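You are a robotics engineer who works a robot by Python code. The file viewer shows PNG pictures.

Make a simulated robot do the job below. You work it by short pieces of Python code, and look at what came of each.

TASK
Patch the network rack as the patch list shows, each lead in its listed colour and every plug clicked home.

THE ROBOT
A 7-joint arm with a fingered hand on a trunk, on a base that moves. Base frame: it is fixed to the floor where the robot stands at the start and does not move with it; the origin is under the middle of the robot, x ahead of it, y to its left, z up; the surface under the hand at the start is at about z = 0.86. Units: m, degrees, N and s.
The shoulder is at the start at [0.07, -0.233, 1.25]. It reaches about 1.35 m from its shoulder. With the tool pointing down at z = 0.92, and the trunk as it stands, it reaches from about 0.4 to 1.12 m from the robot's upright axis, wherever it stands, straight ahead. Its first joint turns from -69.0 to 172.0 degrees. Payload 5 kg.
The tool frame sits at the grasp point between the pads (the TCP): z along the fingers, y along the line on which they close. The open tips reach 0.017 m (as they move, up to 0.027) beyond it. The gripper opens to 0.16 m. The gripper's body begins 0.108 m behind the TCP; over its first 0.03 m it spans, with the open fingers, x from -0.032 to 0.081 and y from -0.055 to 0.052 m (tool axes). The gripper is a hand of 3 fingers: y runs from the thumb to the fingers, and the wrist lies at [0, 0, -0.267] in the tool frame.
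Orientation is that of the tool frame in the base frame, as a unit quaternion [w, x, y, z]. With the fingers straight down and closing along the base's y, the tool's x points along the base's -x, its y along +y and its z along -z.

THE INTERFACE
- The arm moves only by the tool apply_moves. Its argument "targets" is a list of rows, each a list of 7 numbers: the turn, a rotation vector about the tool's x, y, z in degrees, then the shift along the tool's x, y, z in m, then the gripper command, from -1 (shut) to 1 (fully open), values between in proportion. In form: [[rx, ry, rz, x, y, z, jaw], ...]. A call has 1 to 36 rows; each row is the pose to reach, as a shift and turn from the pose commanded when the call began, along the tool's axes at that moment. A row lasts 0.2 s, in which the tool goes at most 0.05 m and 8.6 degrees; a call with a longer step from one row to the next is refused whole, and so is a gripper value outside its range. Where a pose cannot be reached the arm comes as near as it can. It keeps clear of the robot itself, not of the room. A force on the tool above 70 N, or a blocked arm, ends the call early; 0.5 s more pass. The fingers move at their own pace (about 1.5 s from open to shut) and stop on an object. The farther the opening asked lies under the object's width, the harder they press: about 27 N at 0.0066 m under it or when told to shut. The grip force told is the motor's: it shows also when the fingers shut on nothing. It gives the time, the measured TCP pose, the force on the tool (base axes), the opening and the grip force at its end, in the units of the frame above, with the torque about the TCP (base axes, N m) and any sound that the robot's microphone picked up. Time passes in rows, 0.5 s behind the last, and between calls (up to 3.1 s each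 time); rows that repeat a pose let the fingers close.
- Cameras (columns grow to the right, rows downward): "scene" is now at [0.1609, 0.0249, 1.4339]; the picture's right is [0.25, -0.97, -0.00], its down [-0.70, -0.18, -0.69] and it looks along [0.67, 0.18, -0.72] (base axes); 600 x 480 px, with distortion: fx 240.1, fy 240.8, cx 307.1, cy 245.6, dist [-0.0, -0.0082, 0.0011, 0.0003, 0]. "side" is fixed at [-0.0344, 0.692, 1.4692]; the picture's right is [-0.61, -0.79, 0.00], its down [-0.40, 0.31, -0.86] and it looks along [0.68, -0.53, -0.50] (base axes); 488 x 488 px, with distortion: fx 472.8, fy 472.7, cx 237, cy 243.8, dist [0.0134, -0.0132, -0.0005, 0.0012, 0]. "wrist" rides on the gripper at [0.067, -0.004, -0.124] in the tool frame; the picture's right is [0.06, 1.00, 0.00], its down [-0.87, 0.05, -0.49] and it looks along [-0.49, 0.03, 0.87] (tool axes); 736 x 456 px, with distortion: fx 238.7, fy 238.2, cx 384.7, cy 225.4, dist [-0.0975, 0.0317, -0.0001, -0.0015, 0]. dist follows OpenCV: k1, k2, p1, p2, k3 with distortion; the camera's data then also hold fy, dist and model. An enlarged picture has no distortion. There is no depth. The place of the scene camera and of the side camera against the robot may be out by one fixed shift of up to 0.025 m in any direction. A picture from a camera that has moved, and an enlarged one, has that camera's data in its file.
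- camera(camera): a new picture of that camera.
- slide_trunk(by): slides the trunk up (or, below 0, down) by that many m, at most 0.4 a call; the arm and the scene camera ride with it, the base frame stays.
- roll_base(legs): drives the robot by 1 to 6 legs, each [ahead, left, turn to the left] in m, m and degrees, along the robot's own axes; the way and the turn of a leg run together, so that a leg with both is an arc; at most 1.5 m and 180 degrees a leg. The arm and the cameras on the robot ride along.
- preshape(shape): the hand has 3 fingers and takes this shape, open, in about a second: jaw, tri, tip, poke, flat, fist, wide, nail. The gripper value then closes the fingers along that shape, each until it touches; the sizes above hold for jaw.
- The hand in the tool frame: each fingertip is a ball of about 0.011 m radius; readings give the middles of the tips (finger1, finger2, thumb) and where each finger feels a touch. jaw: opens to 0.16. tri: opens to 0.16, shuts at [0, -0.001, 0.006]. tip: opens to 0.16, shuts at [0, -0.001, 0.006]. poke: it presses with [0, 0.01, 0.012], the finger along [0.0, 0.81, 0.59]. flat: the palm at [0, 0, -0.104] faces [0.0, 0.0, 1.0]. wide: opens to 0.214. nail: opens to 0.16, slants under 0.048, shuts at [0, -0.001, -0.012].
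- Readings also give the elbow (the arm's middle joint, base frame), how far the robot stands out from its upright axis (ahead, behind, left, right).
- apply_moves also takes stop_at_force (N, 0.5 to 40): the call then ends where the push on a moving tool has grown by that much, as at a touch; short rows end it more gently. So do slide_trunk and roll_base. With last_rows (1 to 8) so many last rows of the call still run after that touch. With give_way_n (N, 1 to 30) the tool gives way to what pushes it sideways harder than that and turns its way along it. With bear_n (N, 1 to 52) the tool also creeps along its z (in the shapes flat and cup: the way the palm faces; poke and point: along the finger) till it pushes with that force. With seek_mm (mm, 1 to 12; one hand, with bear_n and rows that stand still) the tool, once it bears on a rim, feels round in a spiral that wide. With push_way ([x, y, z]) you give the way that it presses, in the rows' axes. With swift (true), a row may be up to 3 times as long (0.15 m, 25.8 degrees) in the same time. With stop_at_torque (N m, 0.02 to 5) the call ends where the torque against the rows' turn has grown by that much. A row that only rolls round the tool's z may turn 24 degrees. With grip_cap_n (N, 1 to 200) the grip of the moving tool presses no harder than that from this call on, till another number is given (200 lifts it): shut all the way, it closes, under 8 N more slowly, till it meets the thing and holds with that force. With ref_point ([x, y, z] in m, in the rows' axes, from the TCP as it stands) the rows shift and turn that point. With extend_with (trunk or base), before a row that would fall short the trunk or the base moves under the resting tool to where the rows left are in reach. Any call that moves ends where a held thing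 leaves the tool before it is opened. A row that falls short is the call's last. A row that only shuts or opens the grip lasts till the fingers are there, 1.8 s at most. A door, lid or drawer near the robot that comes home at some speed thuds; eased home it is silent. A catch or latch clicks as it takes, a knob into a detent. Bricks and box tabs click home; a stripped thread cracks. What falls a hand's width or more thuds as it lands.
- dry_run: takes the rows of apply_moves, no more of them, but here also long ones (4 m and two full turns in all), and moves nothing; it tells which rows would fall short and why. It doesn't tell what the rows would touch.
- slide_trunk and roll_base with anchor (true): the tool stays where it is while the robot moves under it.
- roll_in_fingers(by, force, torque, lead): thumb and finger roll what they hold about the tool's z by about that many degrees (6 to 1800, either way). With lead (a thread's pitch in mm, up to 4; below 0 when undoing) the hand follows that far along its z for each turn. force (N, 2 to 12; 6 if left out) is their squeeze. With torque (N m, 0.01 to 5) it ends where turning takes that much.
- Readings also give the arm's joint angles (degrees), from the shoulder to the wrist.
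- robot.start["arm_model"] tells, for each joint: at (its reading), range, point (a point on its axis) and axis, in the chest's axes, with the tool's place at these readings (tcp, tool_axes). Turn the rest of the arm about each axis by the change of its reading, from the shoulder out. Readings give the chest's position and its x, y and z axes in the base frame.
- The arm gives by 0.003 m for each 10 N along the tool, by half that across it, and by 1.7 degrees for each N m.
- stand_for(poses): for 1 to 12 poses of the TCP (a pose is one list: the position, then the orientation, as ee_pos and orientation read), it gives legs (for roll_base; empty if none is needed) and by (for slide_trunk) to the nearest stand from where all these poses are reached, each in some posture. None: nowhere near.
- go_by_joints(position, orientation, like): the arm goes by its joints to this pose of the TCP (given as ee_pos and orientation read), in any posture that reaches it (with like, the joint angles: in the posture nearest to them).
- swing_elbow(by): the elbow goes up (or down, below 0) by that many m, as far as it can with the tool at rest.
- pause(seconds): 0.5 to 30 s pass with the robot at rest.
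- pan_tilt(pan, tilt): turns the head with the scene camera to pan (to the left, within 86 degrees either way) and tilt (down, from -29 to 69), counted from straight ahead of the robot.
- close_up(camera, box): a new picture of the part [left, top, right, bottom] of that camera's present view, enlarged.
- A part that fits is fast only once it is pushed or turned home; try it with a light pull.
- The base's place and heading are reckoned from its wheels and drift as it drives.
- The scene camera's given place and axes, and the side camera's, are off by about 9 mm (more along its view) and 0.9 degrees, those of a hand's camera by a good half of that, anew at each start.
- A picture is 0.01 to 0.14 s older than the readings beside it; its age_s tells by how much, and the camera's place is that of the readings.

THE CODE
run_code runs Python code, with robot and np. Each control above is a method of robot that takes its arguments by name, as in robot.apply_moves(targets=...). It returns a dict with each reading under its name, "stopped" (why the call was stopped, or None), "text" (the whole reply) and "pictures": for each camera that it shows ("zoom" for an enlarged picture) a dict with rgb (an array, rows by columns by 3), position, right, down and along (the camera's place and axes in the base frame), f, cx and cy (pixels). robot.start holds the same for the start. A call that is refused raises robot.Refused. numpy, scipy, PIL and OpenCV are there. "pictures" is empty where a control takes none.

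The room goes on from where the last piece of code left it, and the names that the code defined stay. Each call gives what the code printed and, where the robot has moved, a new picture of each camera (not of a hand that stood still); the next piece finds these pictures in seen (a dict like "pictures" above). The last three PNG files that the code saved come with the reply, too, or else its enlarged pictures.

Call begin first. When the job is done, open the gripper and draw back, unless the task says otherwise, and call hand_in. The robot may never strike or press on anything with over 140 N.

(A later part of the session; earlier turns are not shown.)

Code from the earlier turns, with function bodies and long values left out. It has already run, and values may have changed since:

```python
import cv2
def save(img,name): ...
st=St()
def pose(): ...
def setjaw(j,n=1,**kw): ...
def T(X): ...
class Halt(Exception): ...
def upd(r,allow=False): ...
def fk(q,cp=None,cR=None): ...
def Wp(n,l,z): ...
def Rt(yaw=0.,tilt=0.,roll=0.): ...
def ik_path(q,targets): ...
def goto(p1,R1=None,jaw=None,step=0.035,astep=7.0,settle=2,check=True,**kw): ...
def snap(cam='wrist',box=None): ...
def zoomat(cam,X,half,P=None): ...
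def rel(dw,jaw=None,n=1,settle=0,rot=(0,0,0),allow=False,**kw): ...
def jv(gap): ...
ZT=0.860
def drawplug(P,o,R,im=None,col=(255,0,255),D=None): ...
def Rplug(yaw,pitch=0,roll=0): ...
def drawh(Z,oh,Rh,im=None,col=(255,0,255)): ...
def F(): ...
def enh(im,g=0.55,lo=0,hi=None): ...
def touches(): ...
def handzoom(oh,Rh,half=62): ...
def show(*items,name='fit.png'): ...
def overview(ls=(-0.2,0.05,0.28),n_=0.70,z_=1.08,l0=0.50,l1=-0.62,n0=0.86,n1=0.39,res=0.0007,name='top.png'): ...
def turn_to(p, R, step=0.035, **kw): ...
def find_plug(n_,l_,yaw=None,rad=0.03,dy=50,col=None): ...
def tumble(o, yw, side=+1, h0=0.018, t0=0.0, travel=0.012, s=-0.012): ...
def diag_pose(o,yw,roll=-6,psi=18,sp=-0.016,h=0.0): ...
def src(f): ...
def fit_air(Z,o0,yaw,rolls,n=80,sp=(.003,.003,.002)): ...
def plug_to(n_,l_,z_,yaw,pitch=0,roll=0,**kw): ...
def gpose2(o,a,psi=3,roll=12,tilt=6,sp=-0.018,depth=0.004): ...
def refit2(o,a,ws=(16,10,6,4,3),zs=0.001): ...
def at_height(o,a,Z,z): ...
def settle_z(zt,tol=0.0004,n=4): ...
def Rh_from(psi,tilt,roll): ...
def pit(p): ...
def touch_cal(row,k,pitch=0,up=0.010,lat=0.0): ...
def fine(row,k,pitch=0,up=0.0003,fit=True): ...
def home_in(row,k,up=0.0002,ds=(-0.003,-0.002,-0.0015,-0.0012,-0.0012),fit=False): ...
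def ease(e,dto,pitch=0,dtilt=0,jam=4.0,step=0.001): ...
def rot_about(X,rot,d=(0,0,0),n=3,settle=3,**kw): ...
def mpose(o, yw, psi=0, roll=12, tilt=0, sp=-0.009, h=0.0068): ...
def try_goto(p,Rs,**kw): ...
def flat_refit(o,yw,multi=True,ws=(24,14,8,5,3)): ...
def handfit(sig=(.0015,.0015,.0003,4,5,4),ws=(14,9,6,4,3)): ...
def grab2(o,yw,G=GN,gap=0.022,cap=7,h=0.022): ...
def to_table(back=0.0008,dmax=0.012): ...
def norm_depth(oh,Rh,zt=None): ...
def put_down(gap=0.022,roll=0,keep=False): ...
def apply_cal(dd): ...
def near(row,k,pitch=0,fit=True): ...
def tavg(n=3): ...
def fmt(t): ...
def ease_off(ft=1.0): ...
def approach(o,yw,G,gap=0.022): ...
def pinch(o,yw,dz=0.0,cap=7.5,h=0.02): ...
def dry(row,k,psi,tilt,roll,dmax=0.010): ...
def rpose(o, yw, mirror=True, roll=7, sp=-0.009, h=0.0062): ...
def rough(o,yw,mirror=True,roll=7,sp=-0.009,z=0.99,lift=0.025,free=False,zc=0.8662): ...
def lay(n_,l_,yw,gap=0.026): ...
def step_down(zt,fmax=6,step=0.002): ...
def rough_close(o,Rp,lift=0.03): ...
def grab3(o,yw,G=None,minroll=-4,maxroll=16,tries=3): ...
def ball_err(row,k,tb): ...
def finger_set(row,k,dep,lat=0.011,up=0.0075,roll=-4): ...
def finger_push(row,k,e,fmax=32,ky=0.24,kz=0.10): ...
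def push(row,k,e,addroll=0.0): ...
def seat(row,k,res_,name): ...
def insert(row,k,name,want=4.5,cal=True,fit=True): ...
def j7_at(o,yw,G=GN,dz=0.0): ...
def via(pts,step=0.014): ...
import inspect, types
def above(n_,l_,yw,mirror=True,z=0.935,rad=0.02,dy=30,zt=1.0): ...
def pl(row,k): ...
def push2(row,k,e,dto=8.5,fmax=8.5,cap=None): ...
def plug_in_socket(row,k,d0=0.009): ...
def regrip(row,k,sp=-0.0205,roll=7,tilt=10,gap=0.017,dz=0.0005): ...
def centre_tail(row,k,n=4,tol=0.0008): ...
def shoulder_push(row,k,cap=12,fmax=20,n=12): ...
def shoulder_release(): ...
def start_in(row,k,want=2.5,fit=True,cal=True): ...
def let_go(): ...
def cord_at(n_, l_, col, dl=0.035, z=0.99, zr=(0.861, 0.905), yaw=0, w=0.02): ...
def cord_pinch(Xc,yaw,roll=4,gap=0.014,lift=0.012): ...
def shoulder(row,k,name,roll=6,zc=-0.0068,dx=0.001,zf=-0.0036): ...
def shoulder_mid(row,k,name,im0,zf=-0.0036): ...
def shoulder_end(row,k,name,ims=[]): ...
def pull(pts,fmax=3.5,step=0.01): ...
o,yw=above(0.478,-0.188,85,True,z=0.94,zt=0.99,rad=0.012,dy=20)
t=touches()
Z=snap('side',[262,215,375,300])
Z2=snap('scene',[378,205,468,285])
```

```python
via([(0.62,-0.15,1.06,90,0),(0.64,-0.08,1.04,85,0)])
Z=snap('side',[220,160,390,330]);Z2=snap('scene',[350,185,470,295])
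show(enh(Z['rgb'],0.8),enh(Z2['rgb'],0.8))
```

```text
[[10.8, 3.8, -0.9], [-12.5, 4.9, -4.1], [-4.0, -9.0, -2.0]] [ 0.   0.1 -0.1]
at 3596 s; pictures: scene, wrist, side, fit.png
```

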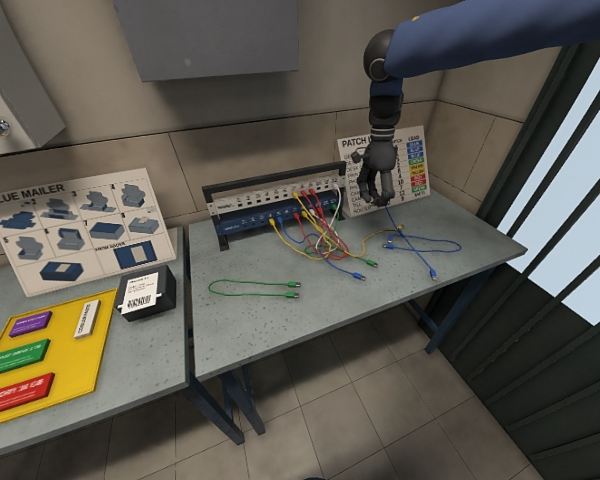

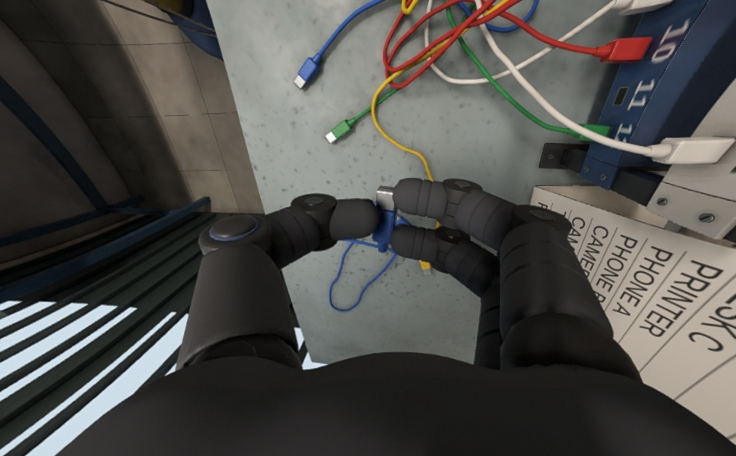

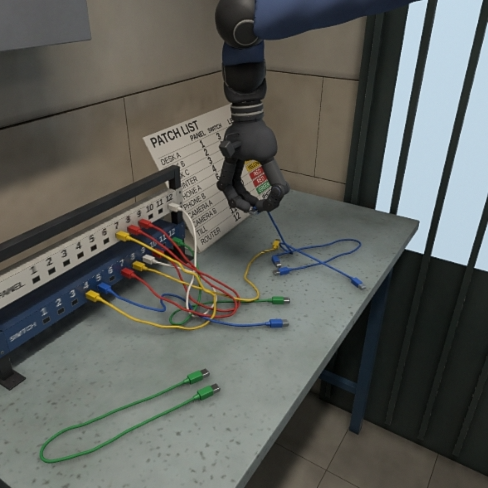

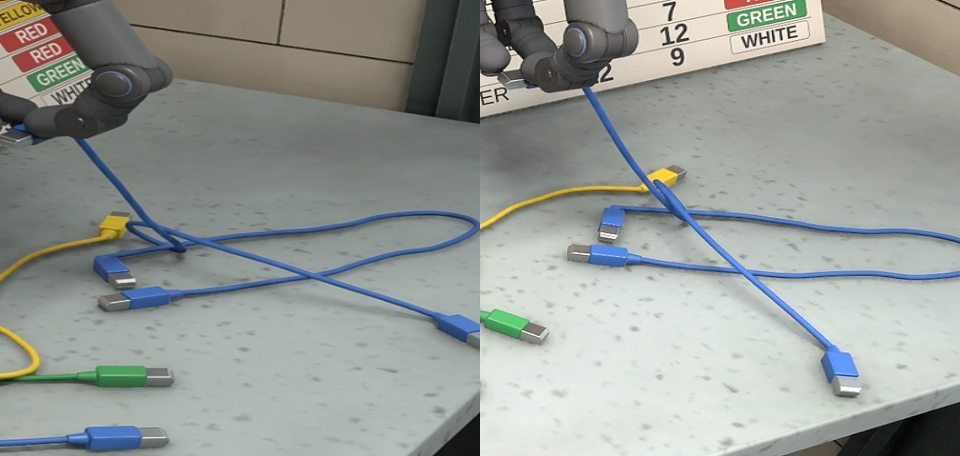

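```python
via([(0.60,-0.16,1.05,95,0),(0.55,-0.19,1.0,115,0),(0.51,-0.165,0.93,135,0),(0.485,-0.14,0.89,138,0)])
o,yw=lay(0.483,-0.138,138)
rel([0,0,0.08],n=3)
overview(ls=(-0.22,),n_=0.62,z_=1.06,l0=0.02,l1=-0.46,n0=0.80,n1=0.40,res=0.0004)
```

```text
[[11.5, 3.9, -0.7], [-14.6, 5.0, -3.6], [-4.2, -8.7, -1.9]] [ 0.2 -0.1  0.4]
STOPPED: stopped in row 5: the force on the tool changed by as much as was asked; the commanded pose now lies on the row's line, as far along as the tool got
laid [ 0.4815 -0.1357  0.8696]
at 3617 s; pictures: scene, wrist, side, top.png
```

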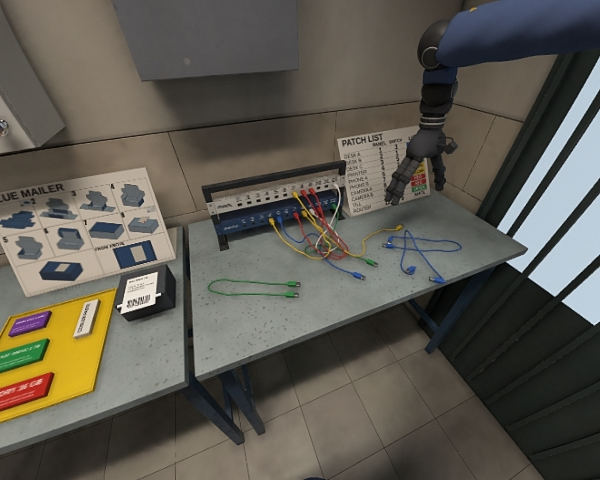

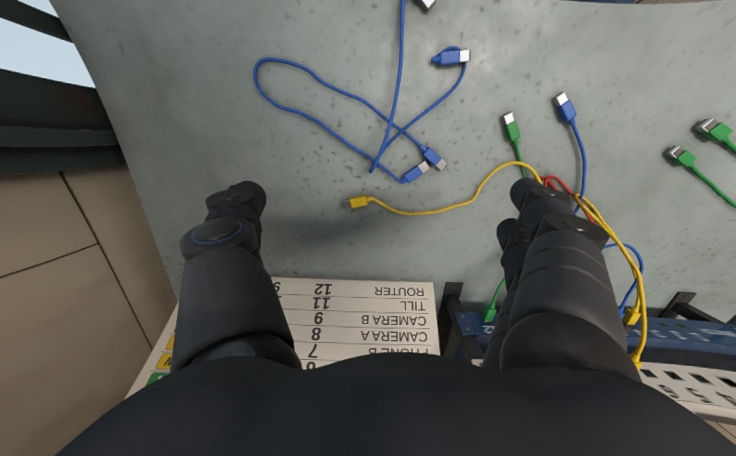

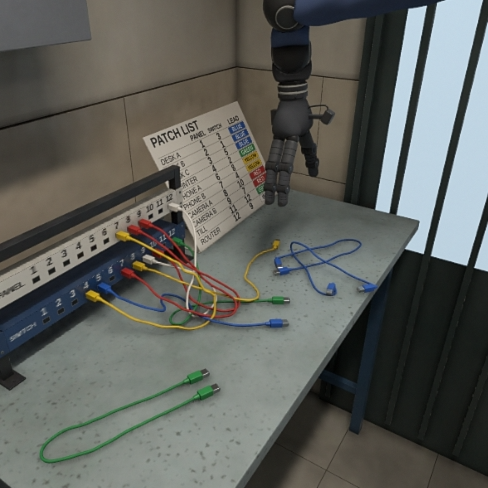

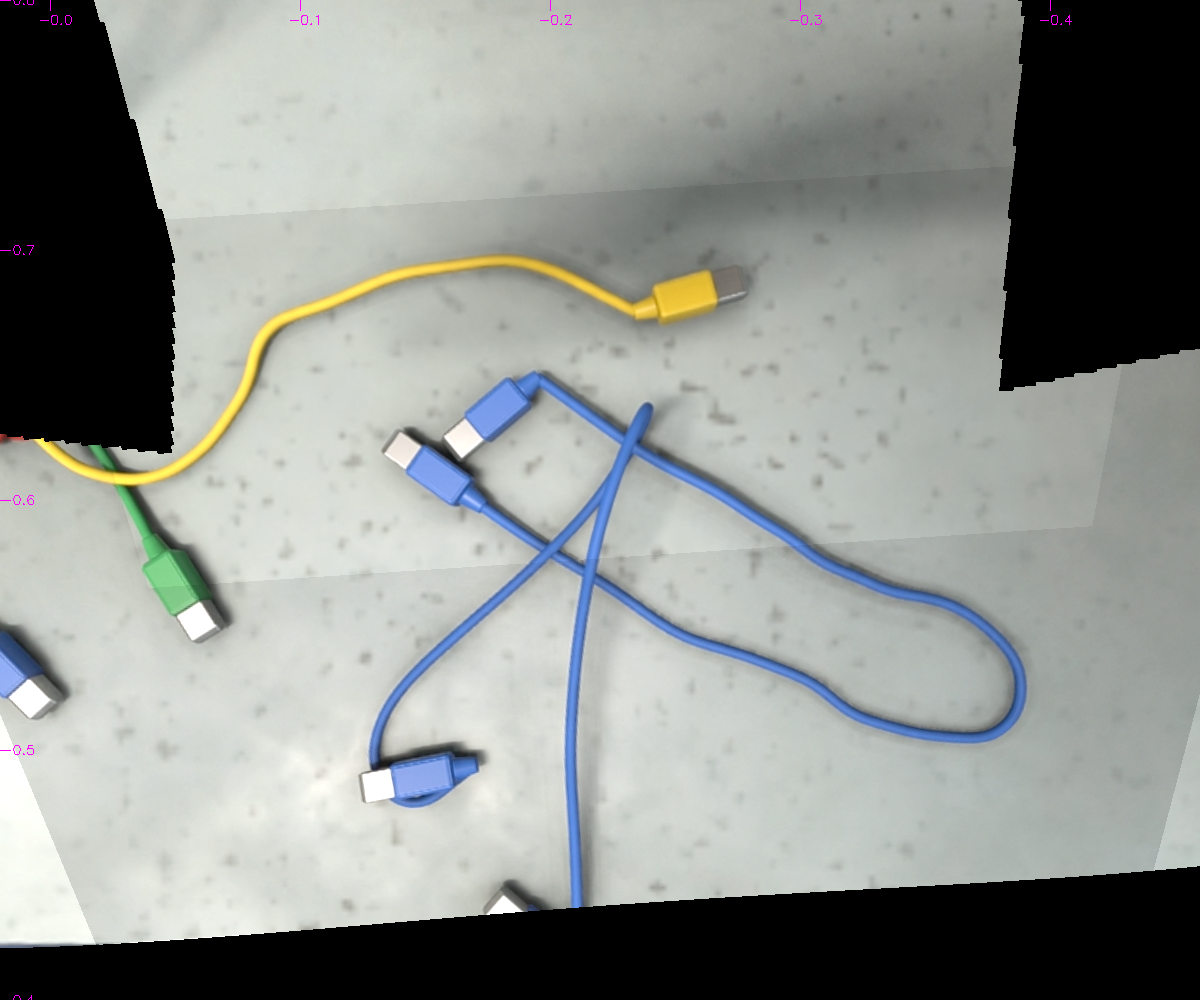

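```python
goto(Wp(0.51,-0.20,1.0),Rt(0,0),jaw=jv(0.07),settle=3);upd(robot.pause(seconds=0.8))
X=Wp(0.44,-0.195,ZT+0.006);Z=zoomat('wrist',X,70);o,yw=find_plug(0.432,-0.195,None,rad=0.02);show(drawplug(Z,o,Rplug(yw),enh(Z['rgb'],0.7)))
```

```text
found [ 0.4151 -0.2127  0.866 ] -120 0.60
at 3620 s; pictures: scene, wrist, side, fit.png
```

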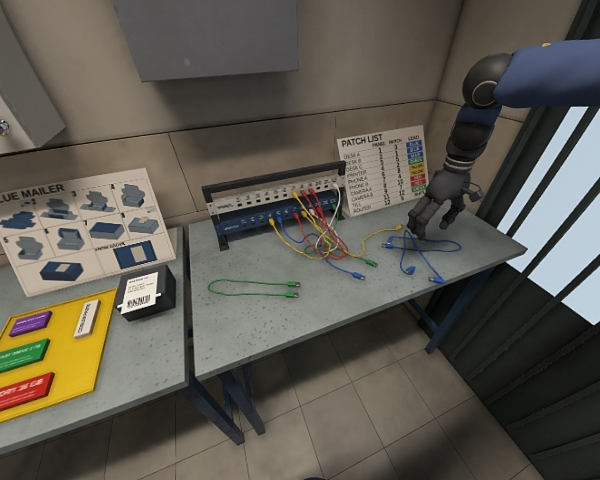

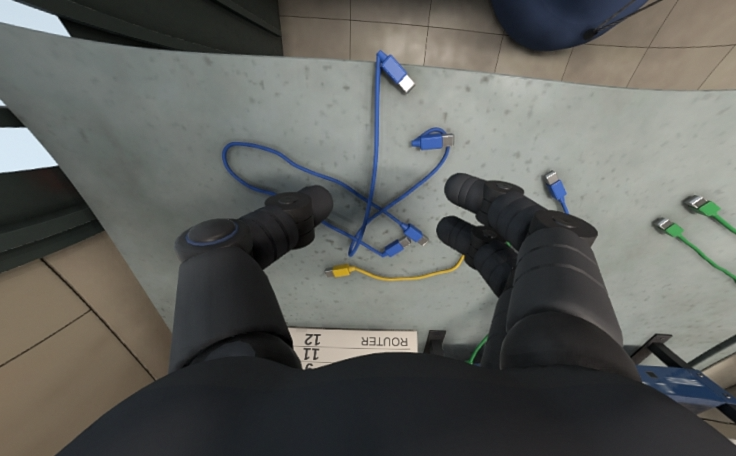

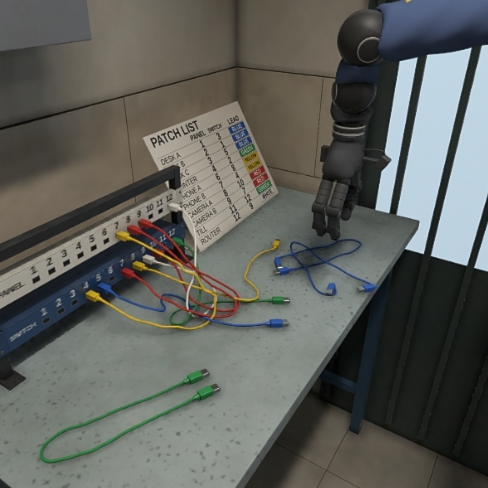

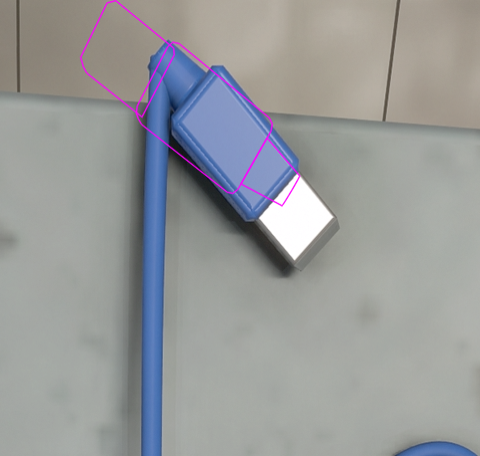

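```python
Xc=cord_at(0.605,-0.225,'blue',z=0.99,zr=(0.872,0.91),yaw=-15,off=0.04,z0=0.885,dl=0.04,w=0.014)
Z=snap('side',[265,225,345,285]);save(enh(Z['rgb'],0.8),'s.png')
```

```text
cord [ 0.6046 -0.2265  0.904 ] 1.00
at 3625 s; pictures: scene, wrist, side, fit.png, s.png
```

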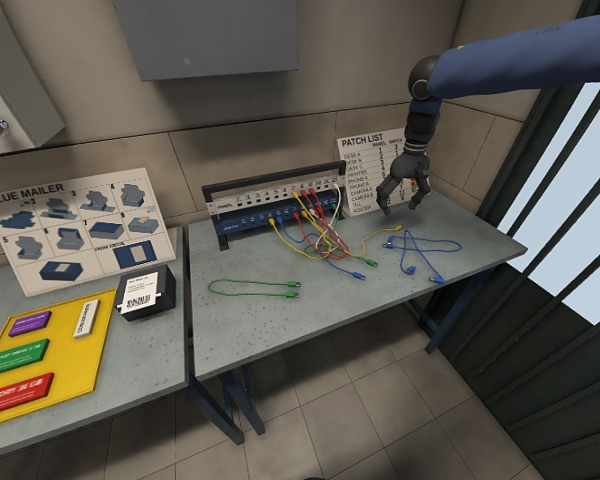

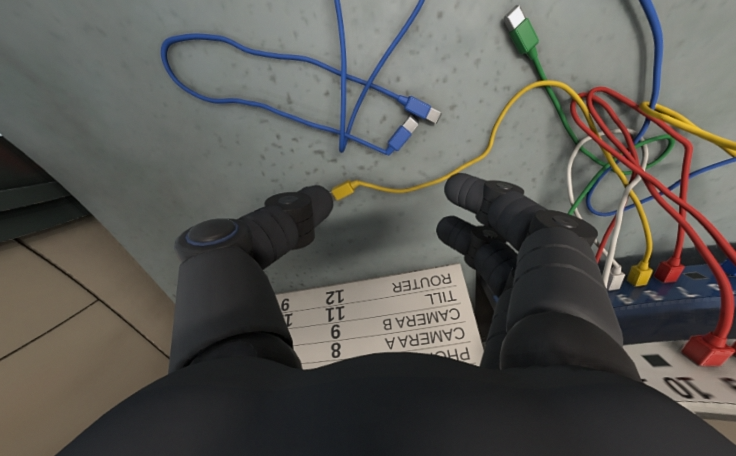

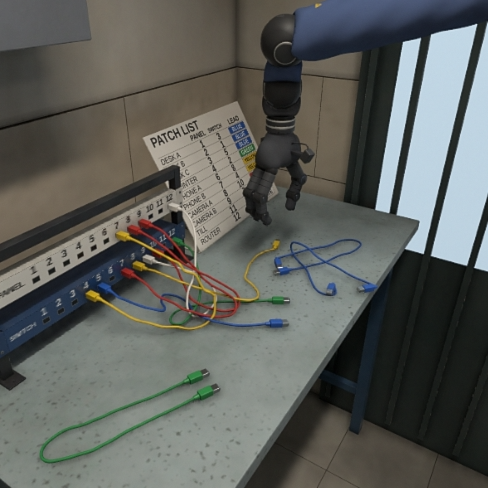

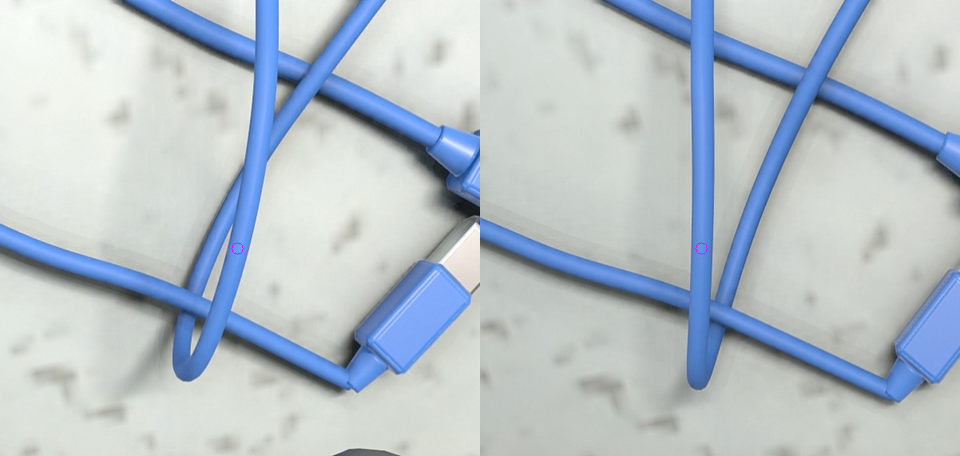

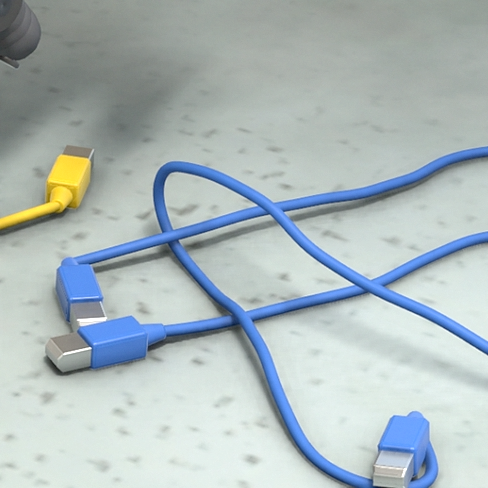

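```python
cord_pinch(Wp(0.610,-0.228,0.9035),-15,roll=0,gap=0.016,lift=0.004)
pull([(0.625,-0.19,0.905,-15),(0.63,-0.14,0.915,-15),(0.62,-0.10,0.93,-15)],fmax=3,step=0.008)
Z=snap('side',[220,205,380,325]);save(enh(Z['rgb'],0.8),'s.png')
```

```text
[ 0.6096 -0.2276  0.897 ] [-0.3 -0.1  0.5]
[None, None, None] [-0.   0.2 -0.7]
[ 0.624 -0.191  0.904] [ 0.4 -0.  -0.5]
[ 0.629 -0.14   0.914] [-0.2 -0.3 -0.6]
[ 0.624 -0.1    0.93 ] [ 0.  -0.   0.2]
at 3650 s; pictures: scene, wrist, side, fit.png, s.png
```

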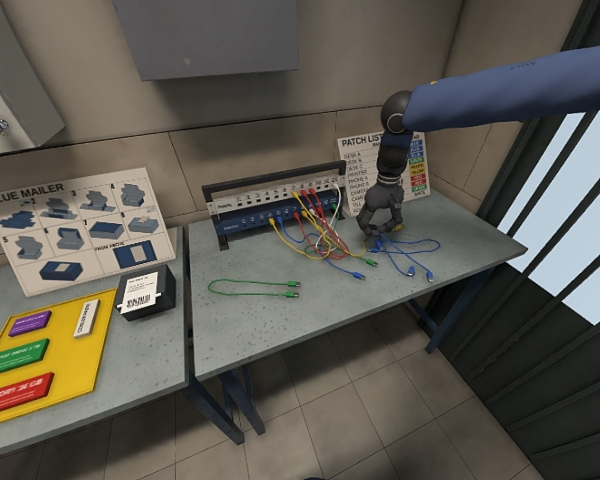

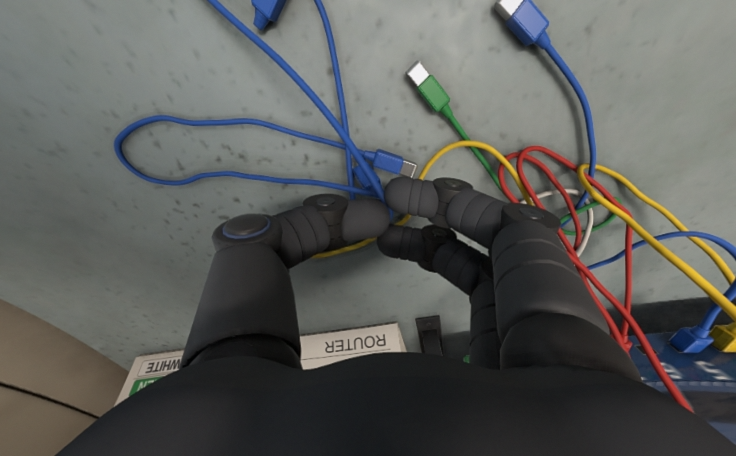

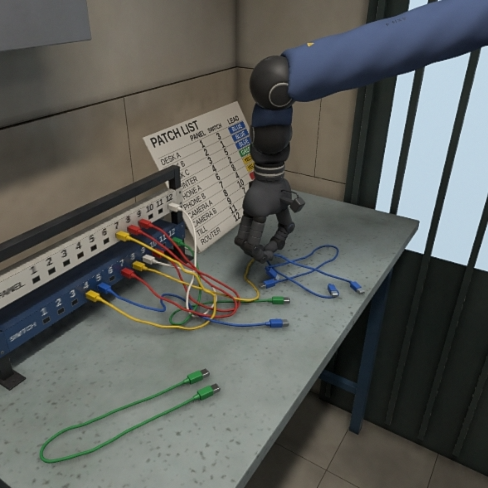

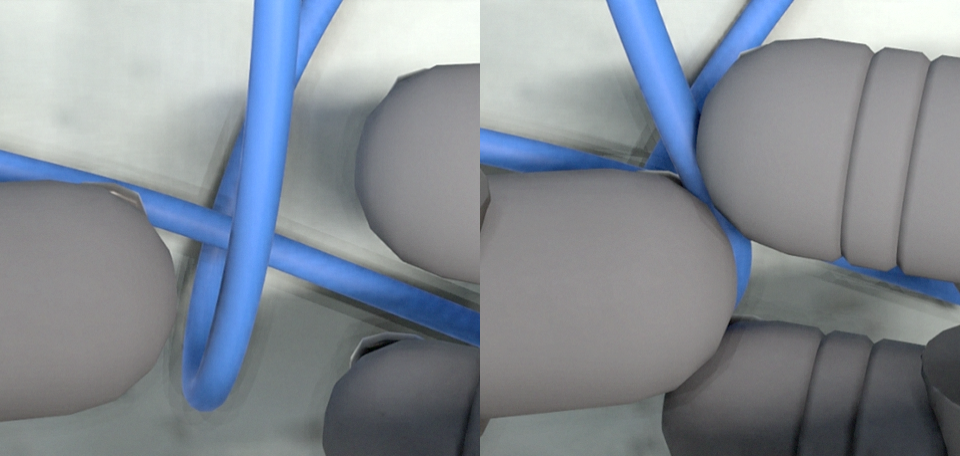

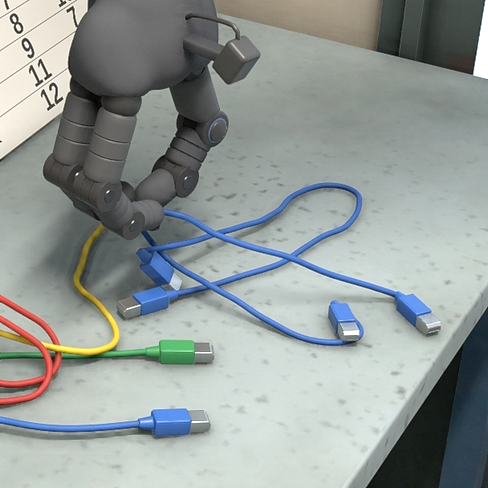

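```python
pull([(0.58,-0.06,0.945,15),(0.53,-0.04,0.96,45)],fmax=3,step=0.008)
Z=snap('side',[220,205,380,345]);Z2=snap('scene',[345,215,455,305]);show(enh(Z['rgb'],0.8),enh(Z2['rgb'],0.8))
```

```text
[ 0.578 -0.06   0.946] [0.1 0.3 0.2]
[ 0.53  -0.041  0.96 ] [ 0.3 -0.  -0.2]
at 3657 s; pictures: scene, wrist, side, fit.png
```

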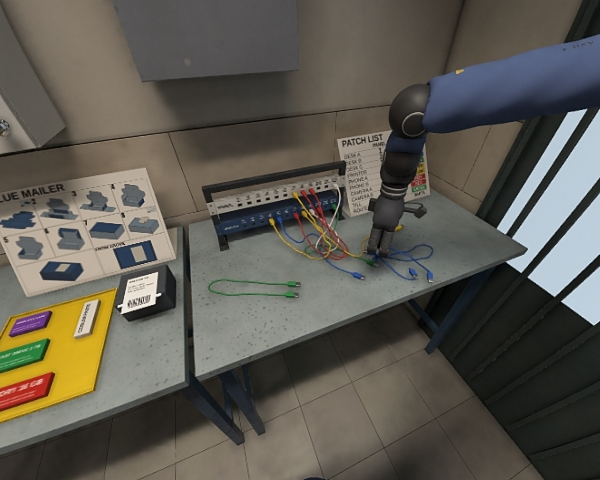

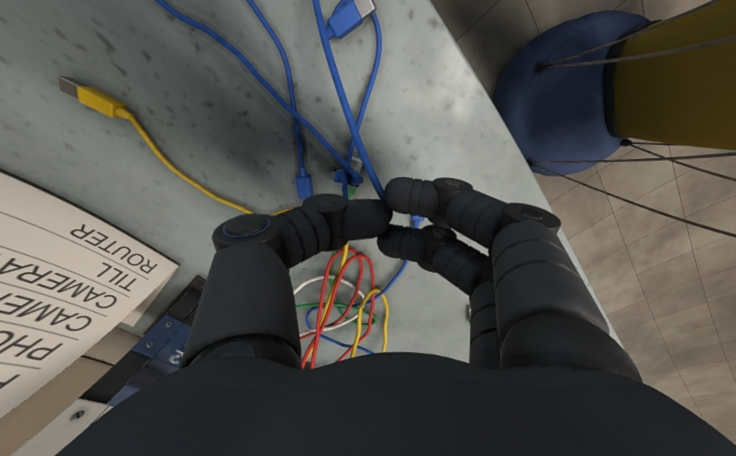

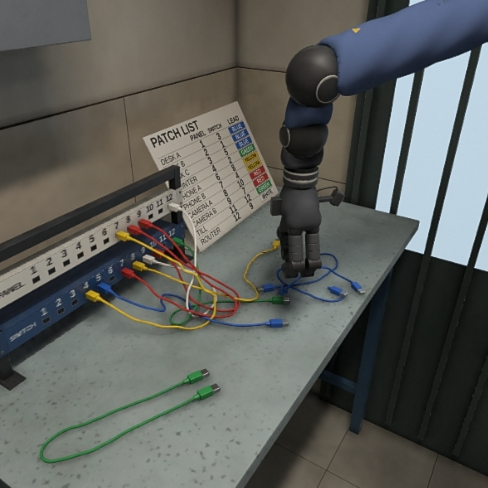

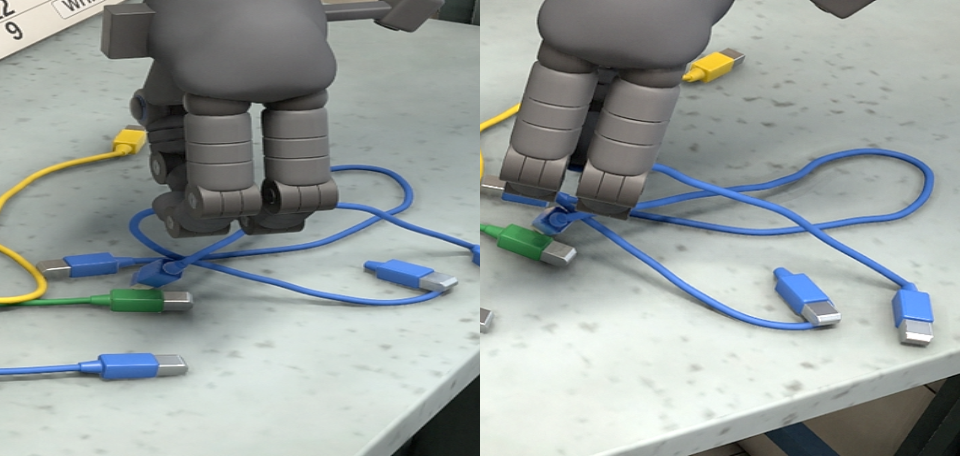

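```python
pull([(0.495,-0.045,0.935,55),(0.475,-0.045,0.895,65),(0.470,-0.045,0.874,70)],fmax=3,step=0.008)
setjaw(jv(0.02),n=2);upd(robot.pause(seconds=0.8));rel([0,0,0.06],n=5)
overview(ls=(-0.13,),n_=0.58,z_=1.04,l0=0.08,l1=-0.36,n0=0.74,n1=0.39,res=0.0004)
```

```text
[ 0.493 -0.046  0.936] [ 0.2 -0.5 -0.1]
[ 0.478 -0.043  0.896] [0.7 0.6 0.1]
[ 0.468 -0.046  0.874] [-0.2  0.3  0.6]
at 3673 s; pictures: scene, wrist, side, top.png
```

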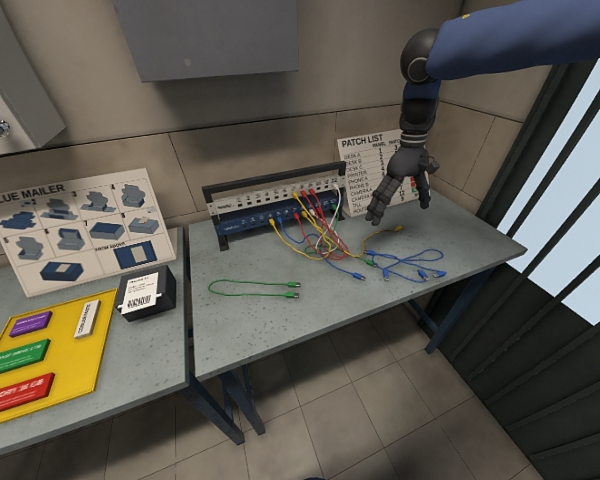

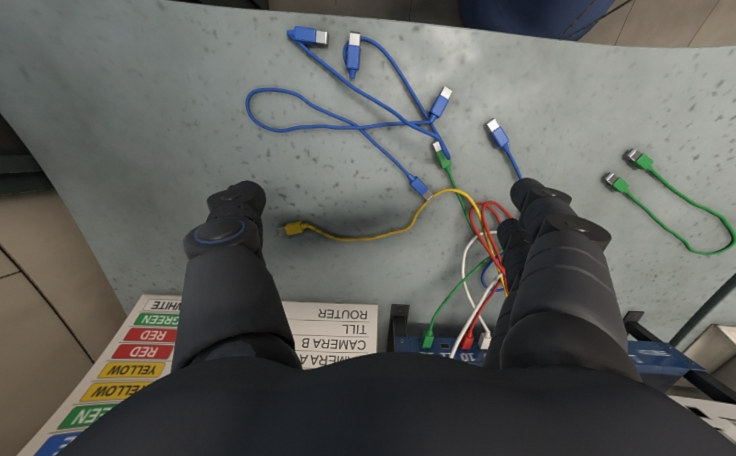

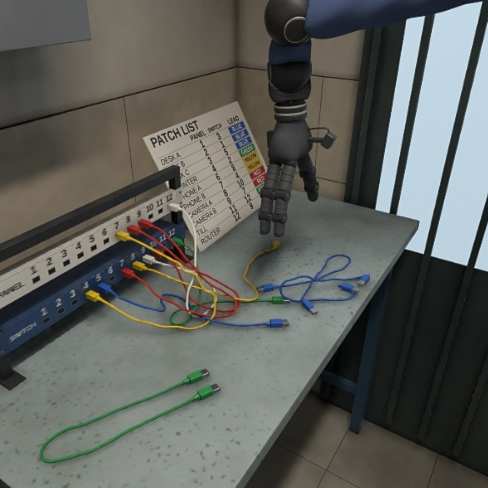

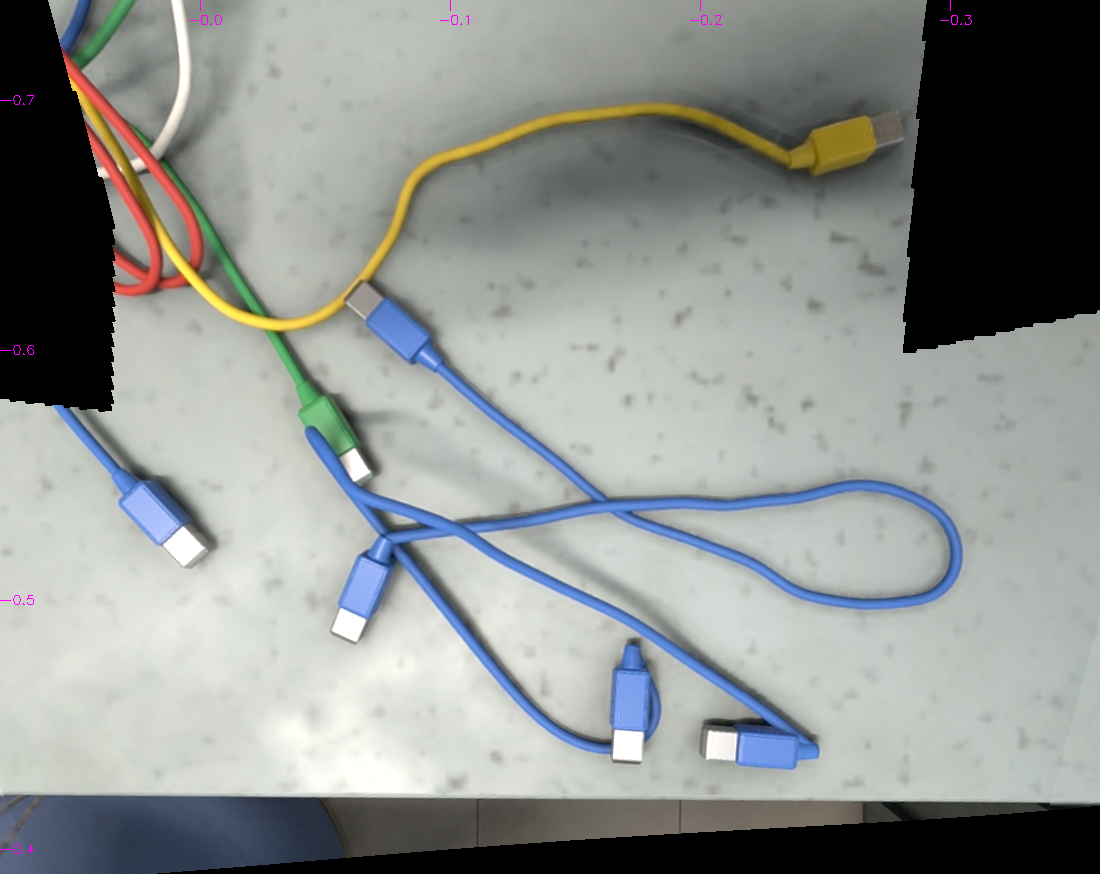

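```python
Xc=Wp(0.5405,-0.222,0.864)
turn_to(Wp(0.54,-0.20,1.0),Rt(92,0))
cord_pinch(Xc,94,roll=2,gap=0.016,lift=0.015)
pull([(0.545,-0.24,0.915,94),(0.565,-0.29,0.925,100),(0.59,-0.325,0.915,105)],fmax=3,step=0.008)
Z=snap('side',[240,205,400,345]);Z2=snap('scene',[360,205,480,300]);save(np.hstack([cv2.resize(enh(z['rgb'],0.8),(520,440)) for z in(Z,Z2)]),'s.png');print(T(np.array(st.r['elbow'])))
```

```text
[ 0.5387 -0.2225  0.8655] [0.2 0.4 0. ]
[None, None, None] [-0.   0.  -0.1]
[ 0.547 -0.238  0.914] [-0.5  0.1 -0.4]
[ 0.564 -0.291  0.926] [-0.2 -0.2 -0. ]
[ 0.59  -0.325  0.913] [-0.1 -0.1 -0. ]
[ 0.1735 -0.3485  1.391 ]
at 3703 s; pictures: scene, wrist, side, fit.png, s.png
```

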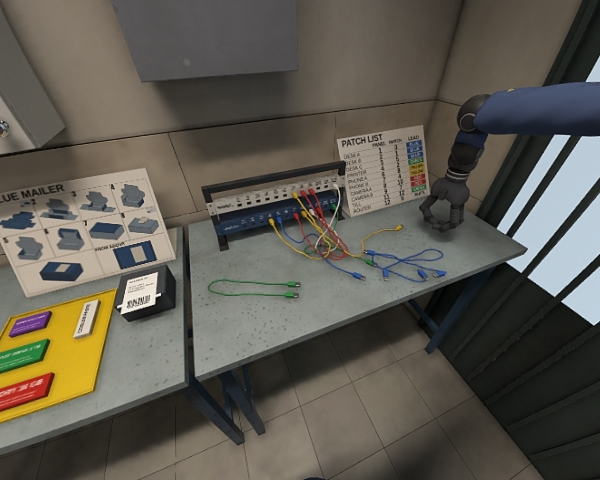

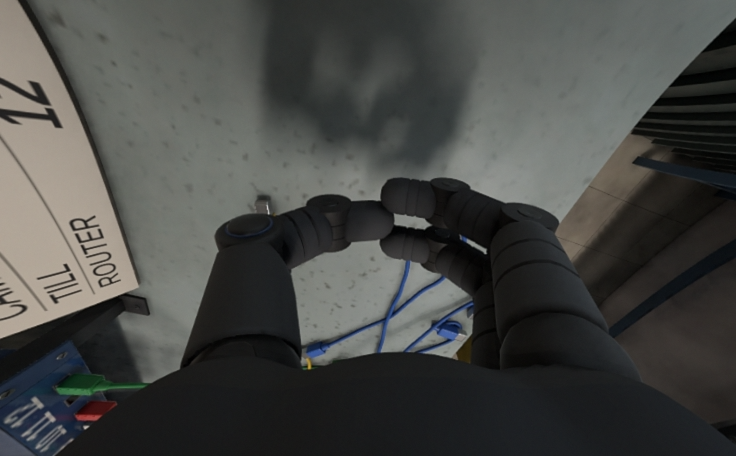

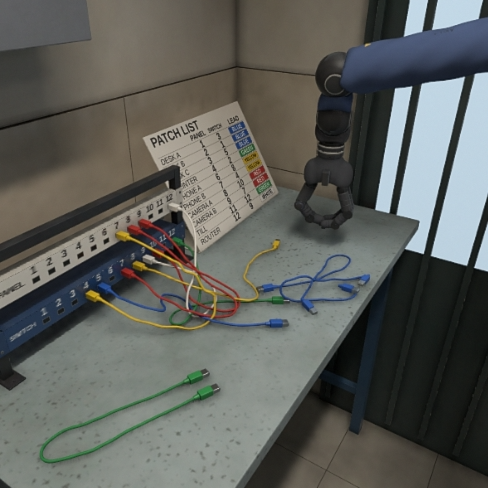

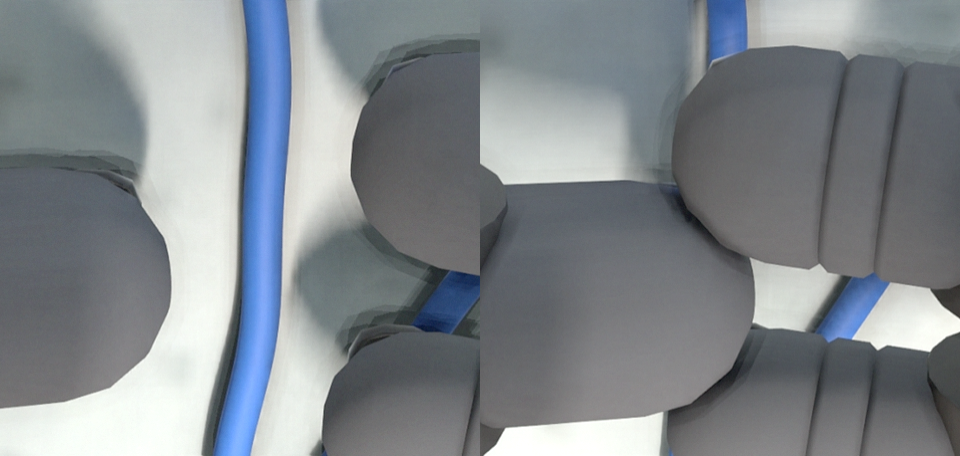

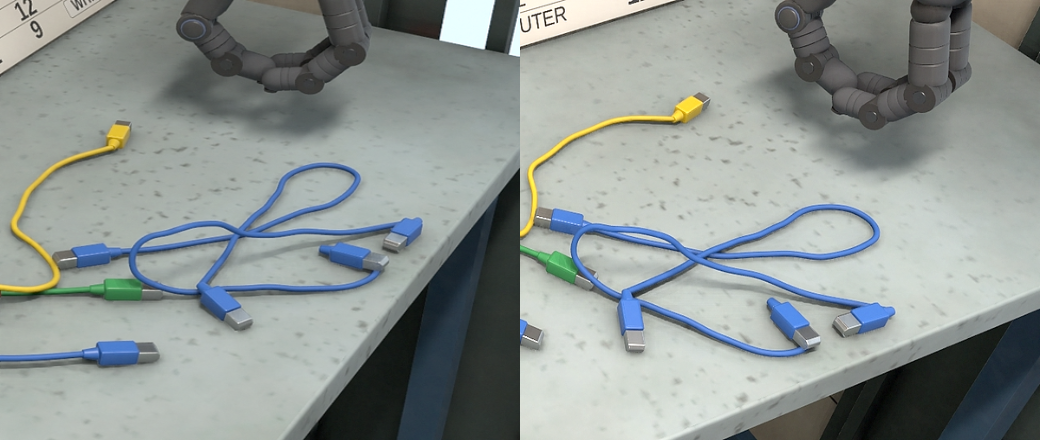

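```python
def table_pinch(n_,l_,yaw,gap=0.014,lift=0.015):
    R=Rt(yaw,0,0);X=Wp(n_,l_,0.872)
    goto(X+[0,0,0.05],R,jaw=jv(gap),settle=2,grip_cap_n=5);goto(X,R,step=0.012,settle=3,stop_at_force=4);upd(robot.pause(seconds=0.5))
    rel([0,0,-0.012],n=10,stop_at_force=2.5);print(T(pose()[0]),F());imb=enh(zoomat('wrist',X,62)['rgb'],0.7)
    st.jaw=-1;upd(robot.apply_moves(targets=[[0,0,0,0,0,0,-1]]*8,grip_cap_n=6,bear_n=3),allow=True);print(T(pose()[0]),F(),fmt(touches()))
    rel([0,0,lift],n=5,allow=True);upd(robot.pause(seconds=0.5));print(fmt(touches()),F())
    show(imb,enh(zoomat('wrist',pose()[0],62)['rgb'],0.7))
table_pinch(0.5395,-0.232,96)
```

```text
STOPPED: stopped in row 10: the force on the tool changed by as much as was asked; the commanded pose now lies on the row's line, as far along as the tool got
[ 0.5391 -0.2319  0.862 ] [ 0.2 -0.5  1.3]
[ 0.5388 -0.2318  0.8623] [-1.8 -0.5  3. ] [None, None, None]
[None, None, None] [0.1 0.1 0.2]
at 3715 s; pictures: scene, wrist, side, fit.png
```

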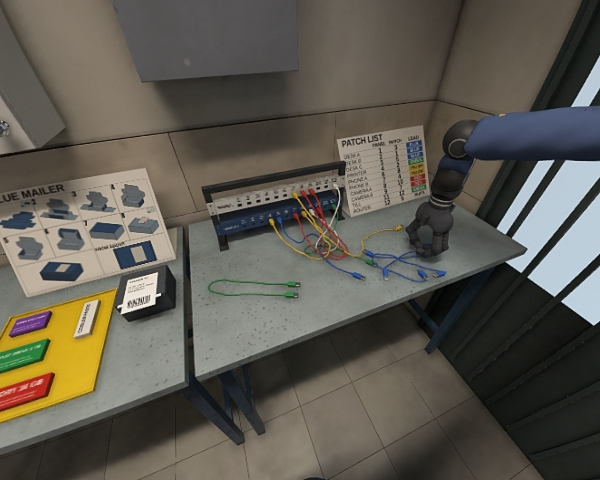

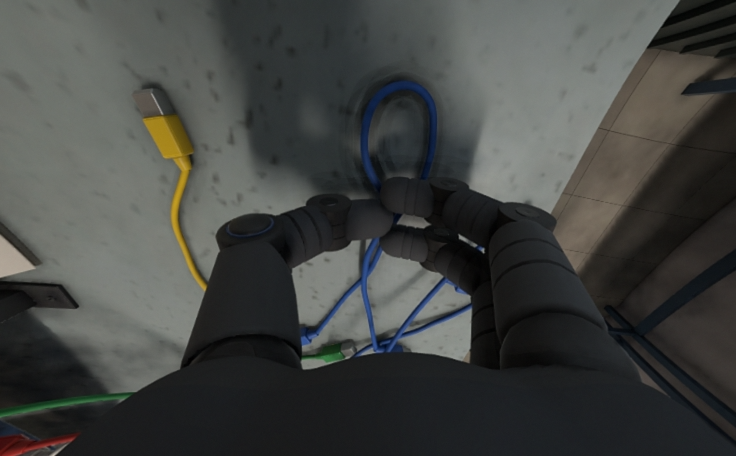

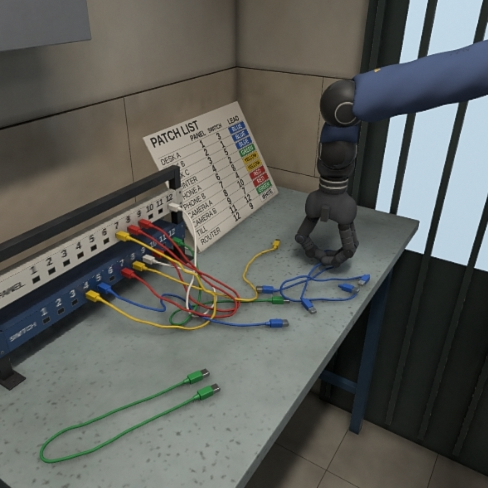

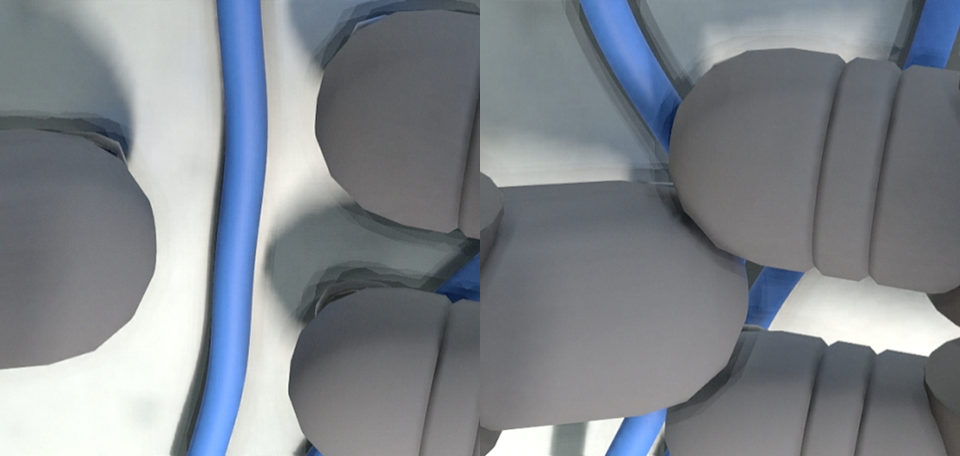

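```python
pull([(0.545,-0.25,0.915,96),(0.565,-0.30,0.925,102),(0.60,-0.345,0.915,110)],fmax=3,step=0.008)
Z=snap('side',[240,205,400,345]);Z2=snap('scene',[360,205,480,300]);save(np.hstack([cv2.resize(enh(z['rgb'],0.8),(520,440)) for z in(Z,Z2)]),'s.png');print(T(np.array(st.r['elbow'])))
```

```text
[ 0.546 -0.248  0.915] [-0.2  0.1  0.1]
[ 0.563 -0.301  0.924] [ 0.   0.5 -0.2]
[ 0.6   -0.344  0.919] [-0.3  0.2  0.1]
[ 0.1798 -0.347   1.3954]
at 3726 s; pictures: scene, wrist, side, s.png
```

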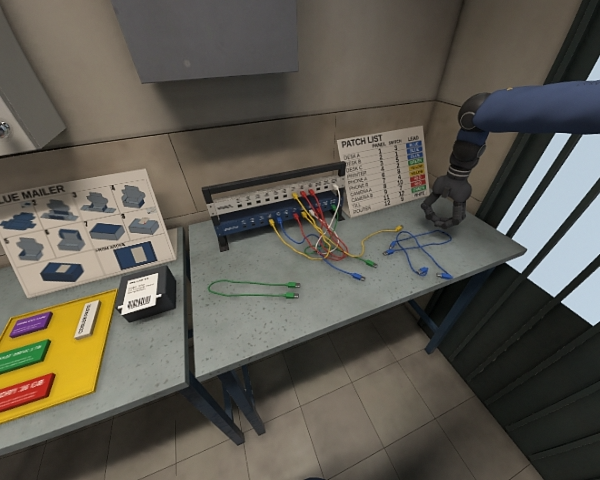

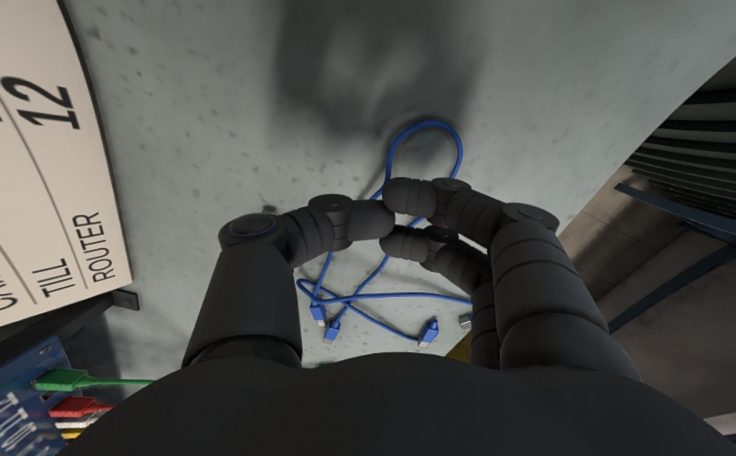

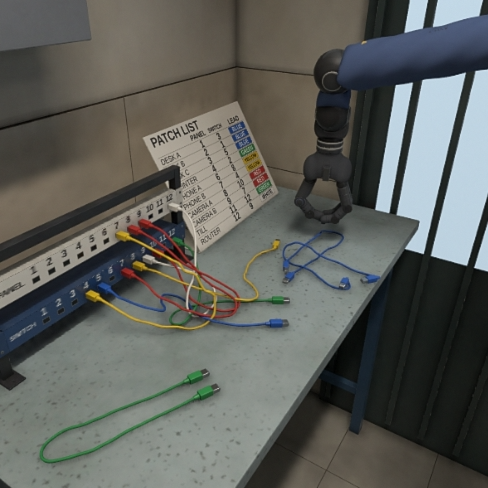

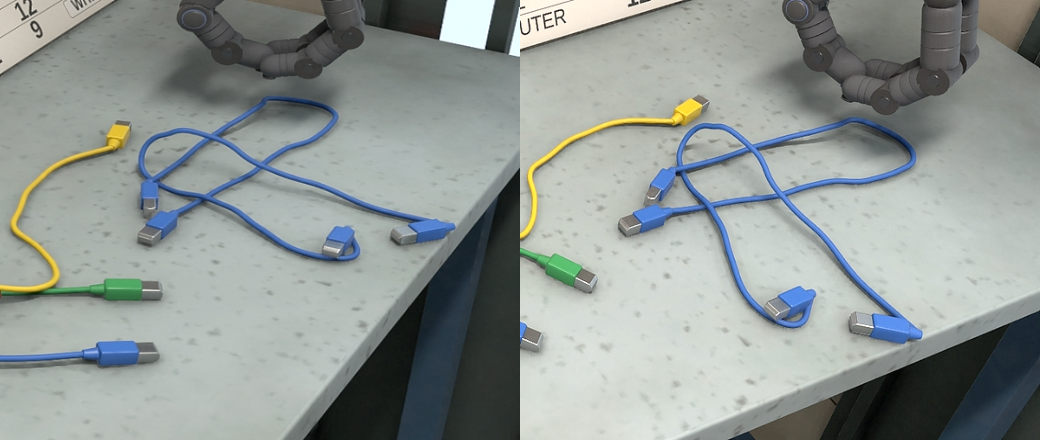

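```python
rel([0,0,0.07],n=3,jaw=jv(0.03))
turn_to(Wp(0.57,-0.22,1.03),Rt(0,-6))
overview(ls=(-0.22,),n_=0.57,z_=1.05,l0=0.0,l1=-0.44,n0=0.74,n1=0.39,res=0.0004)
```

```text
at 3735 s; pictures: scene, wrist, side, top.png
```

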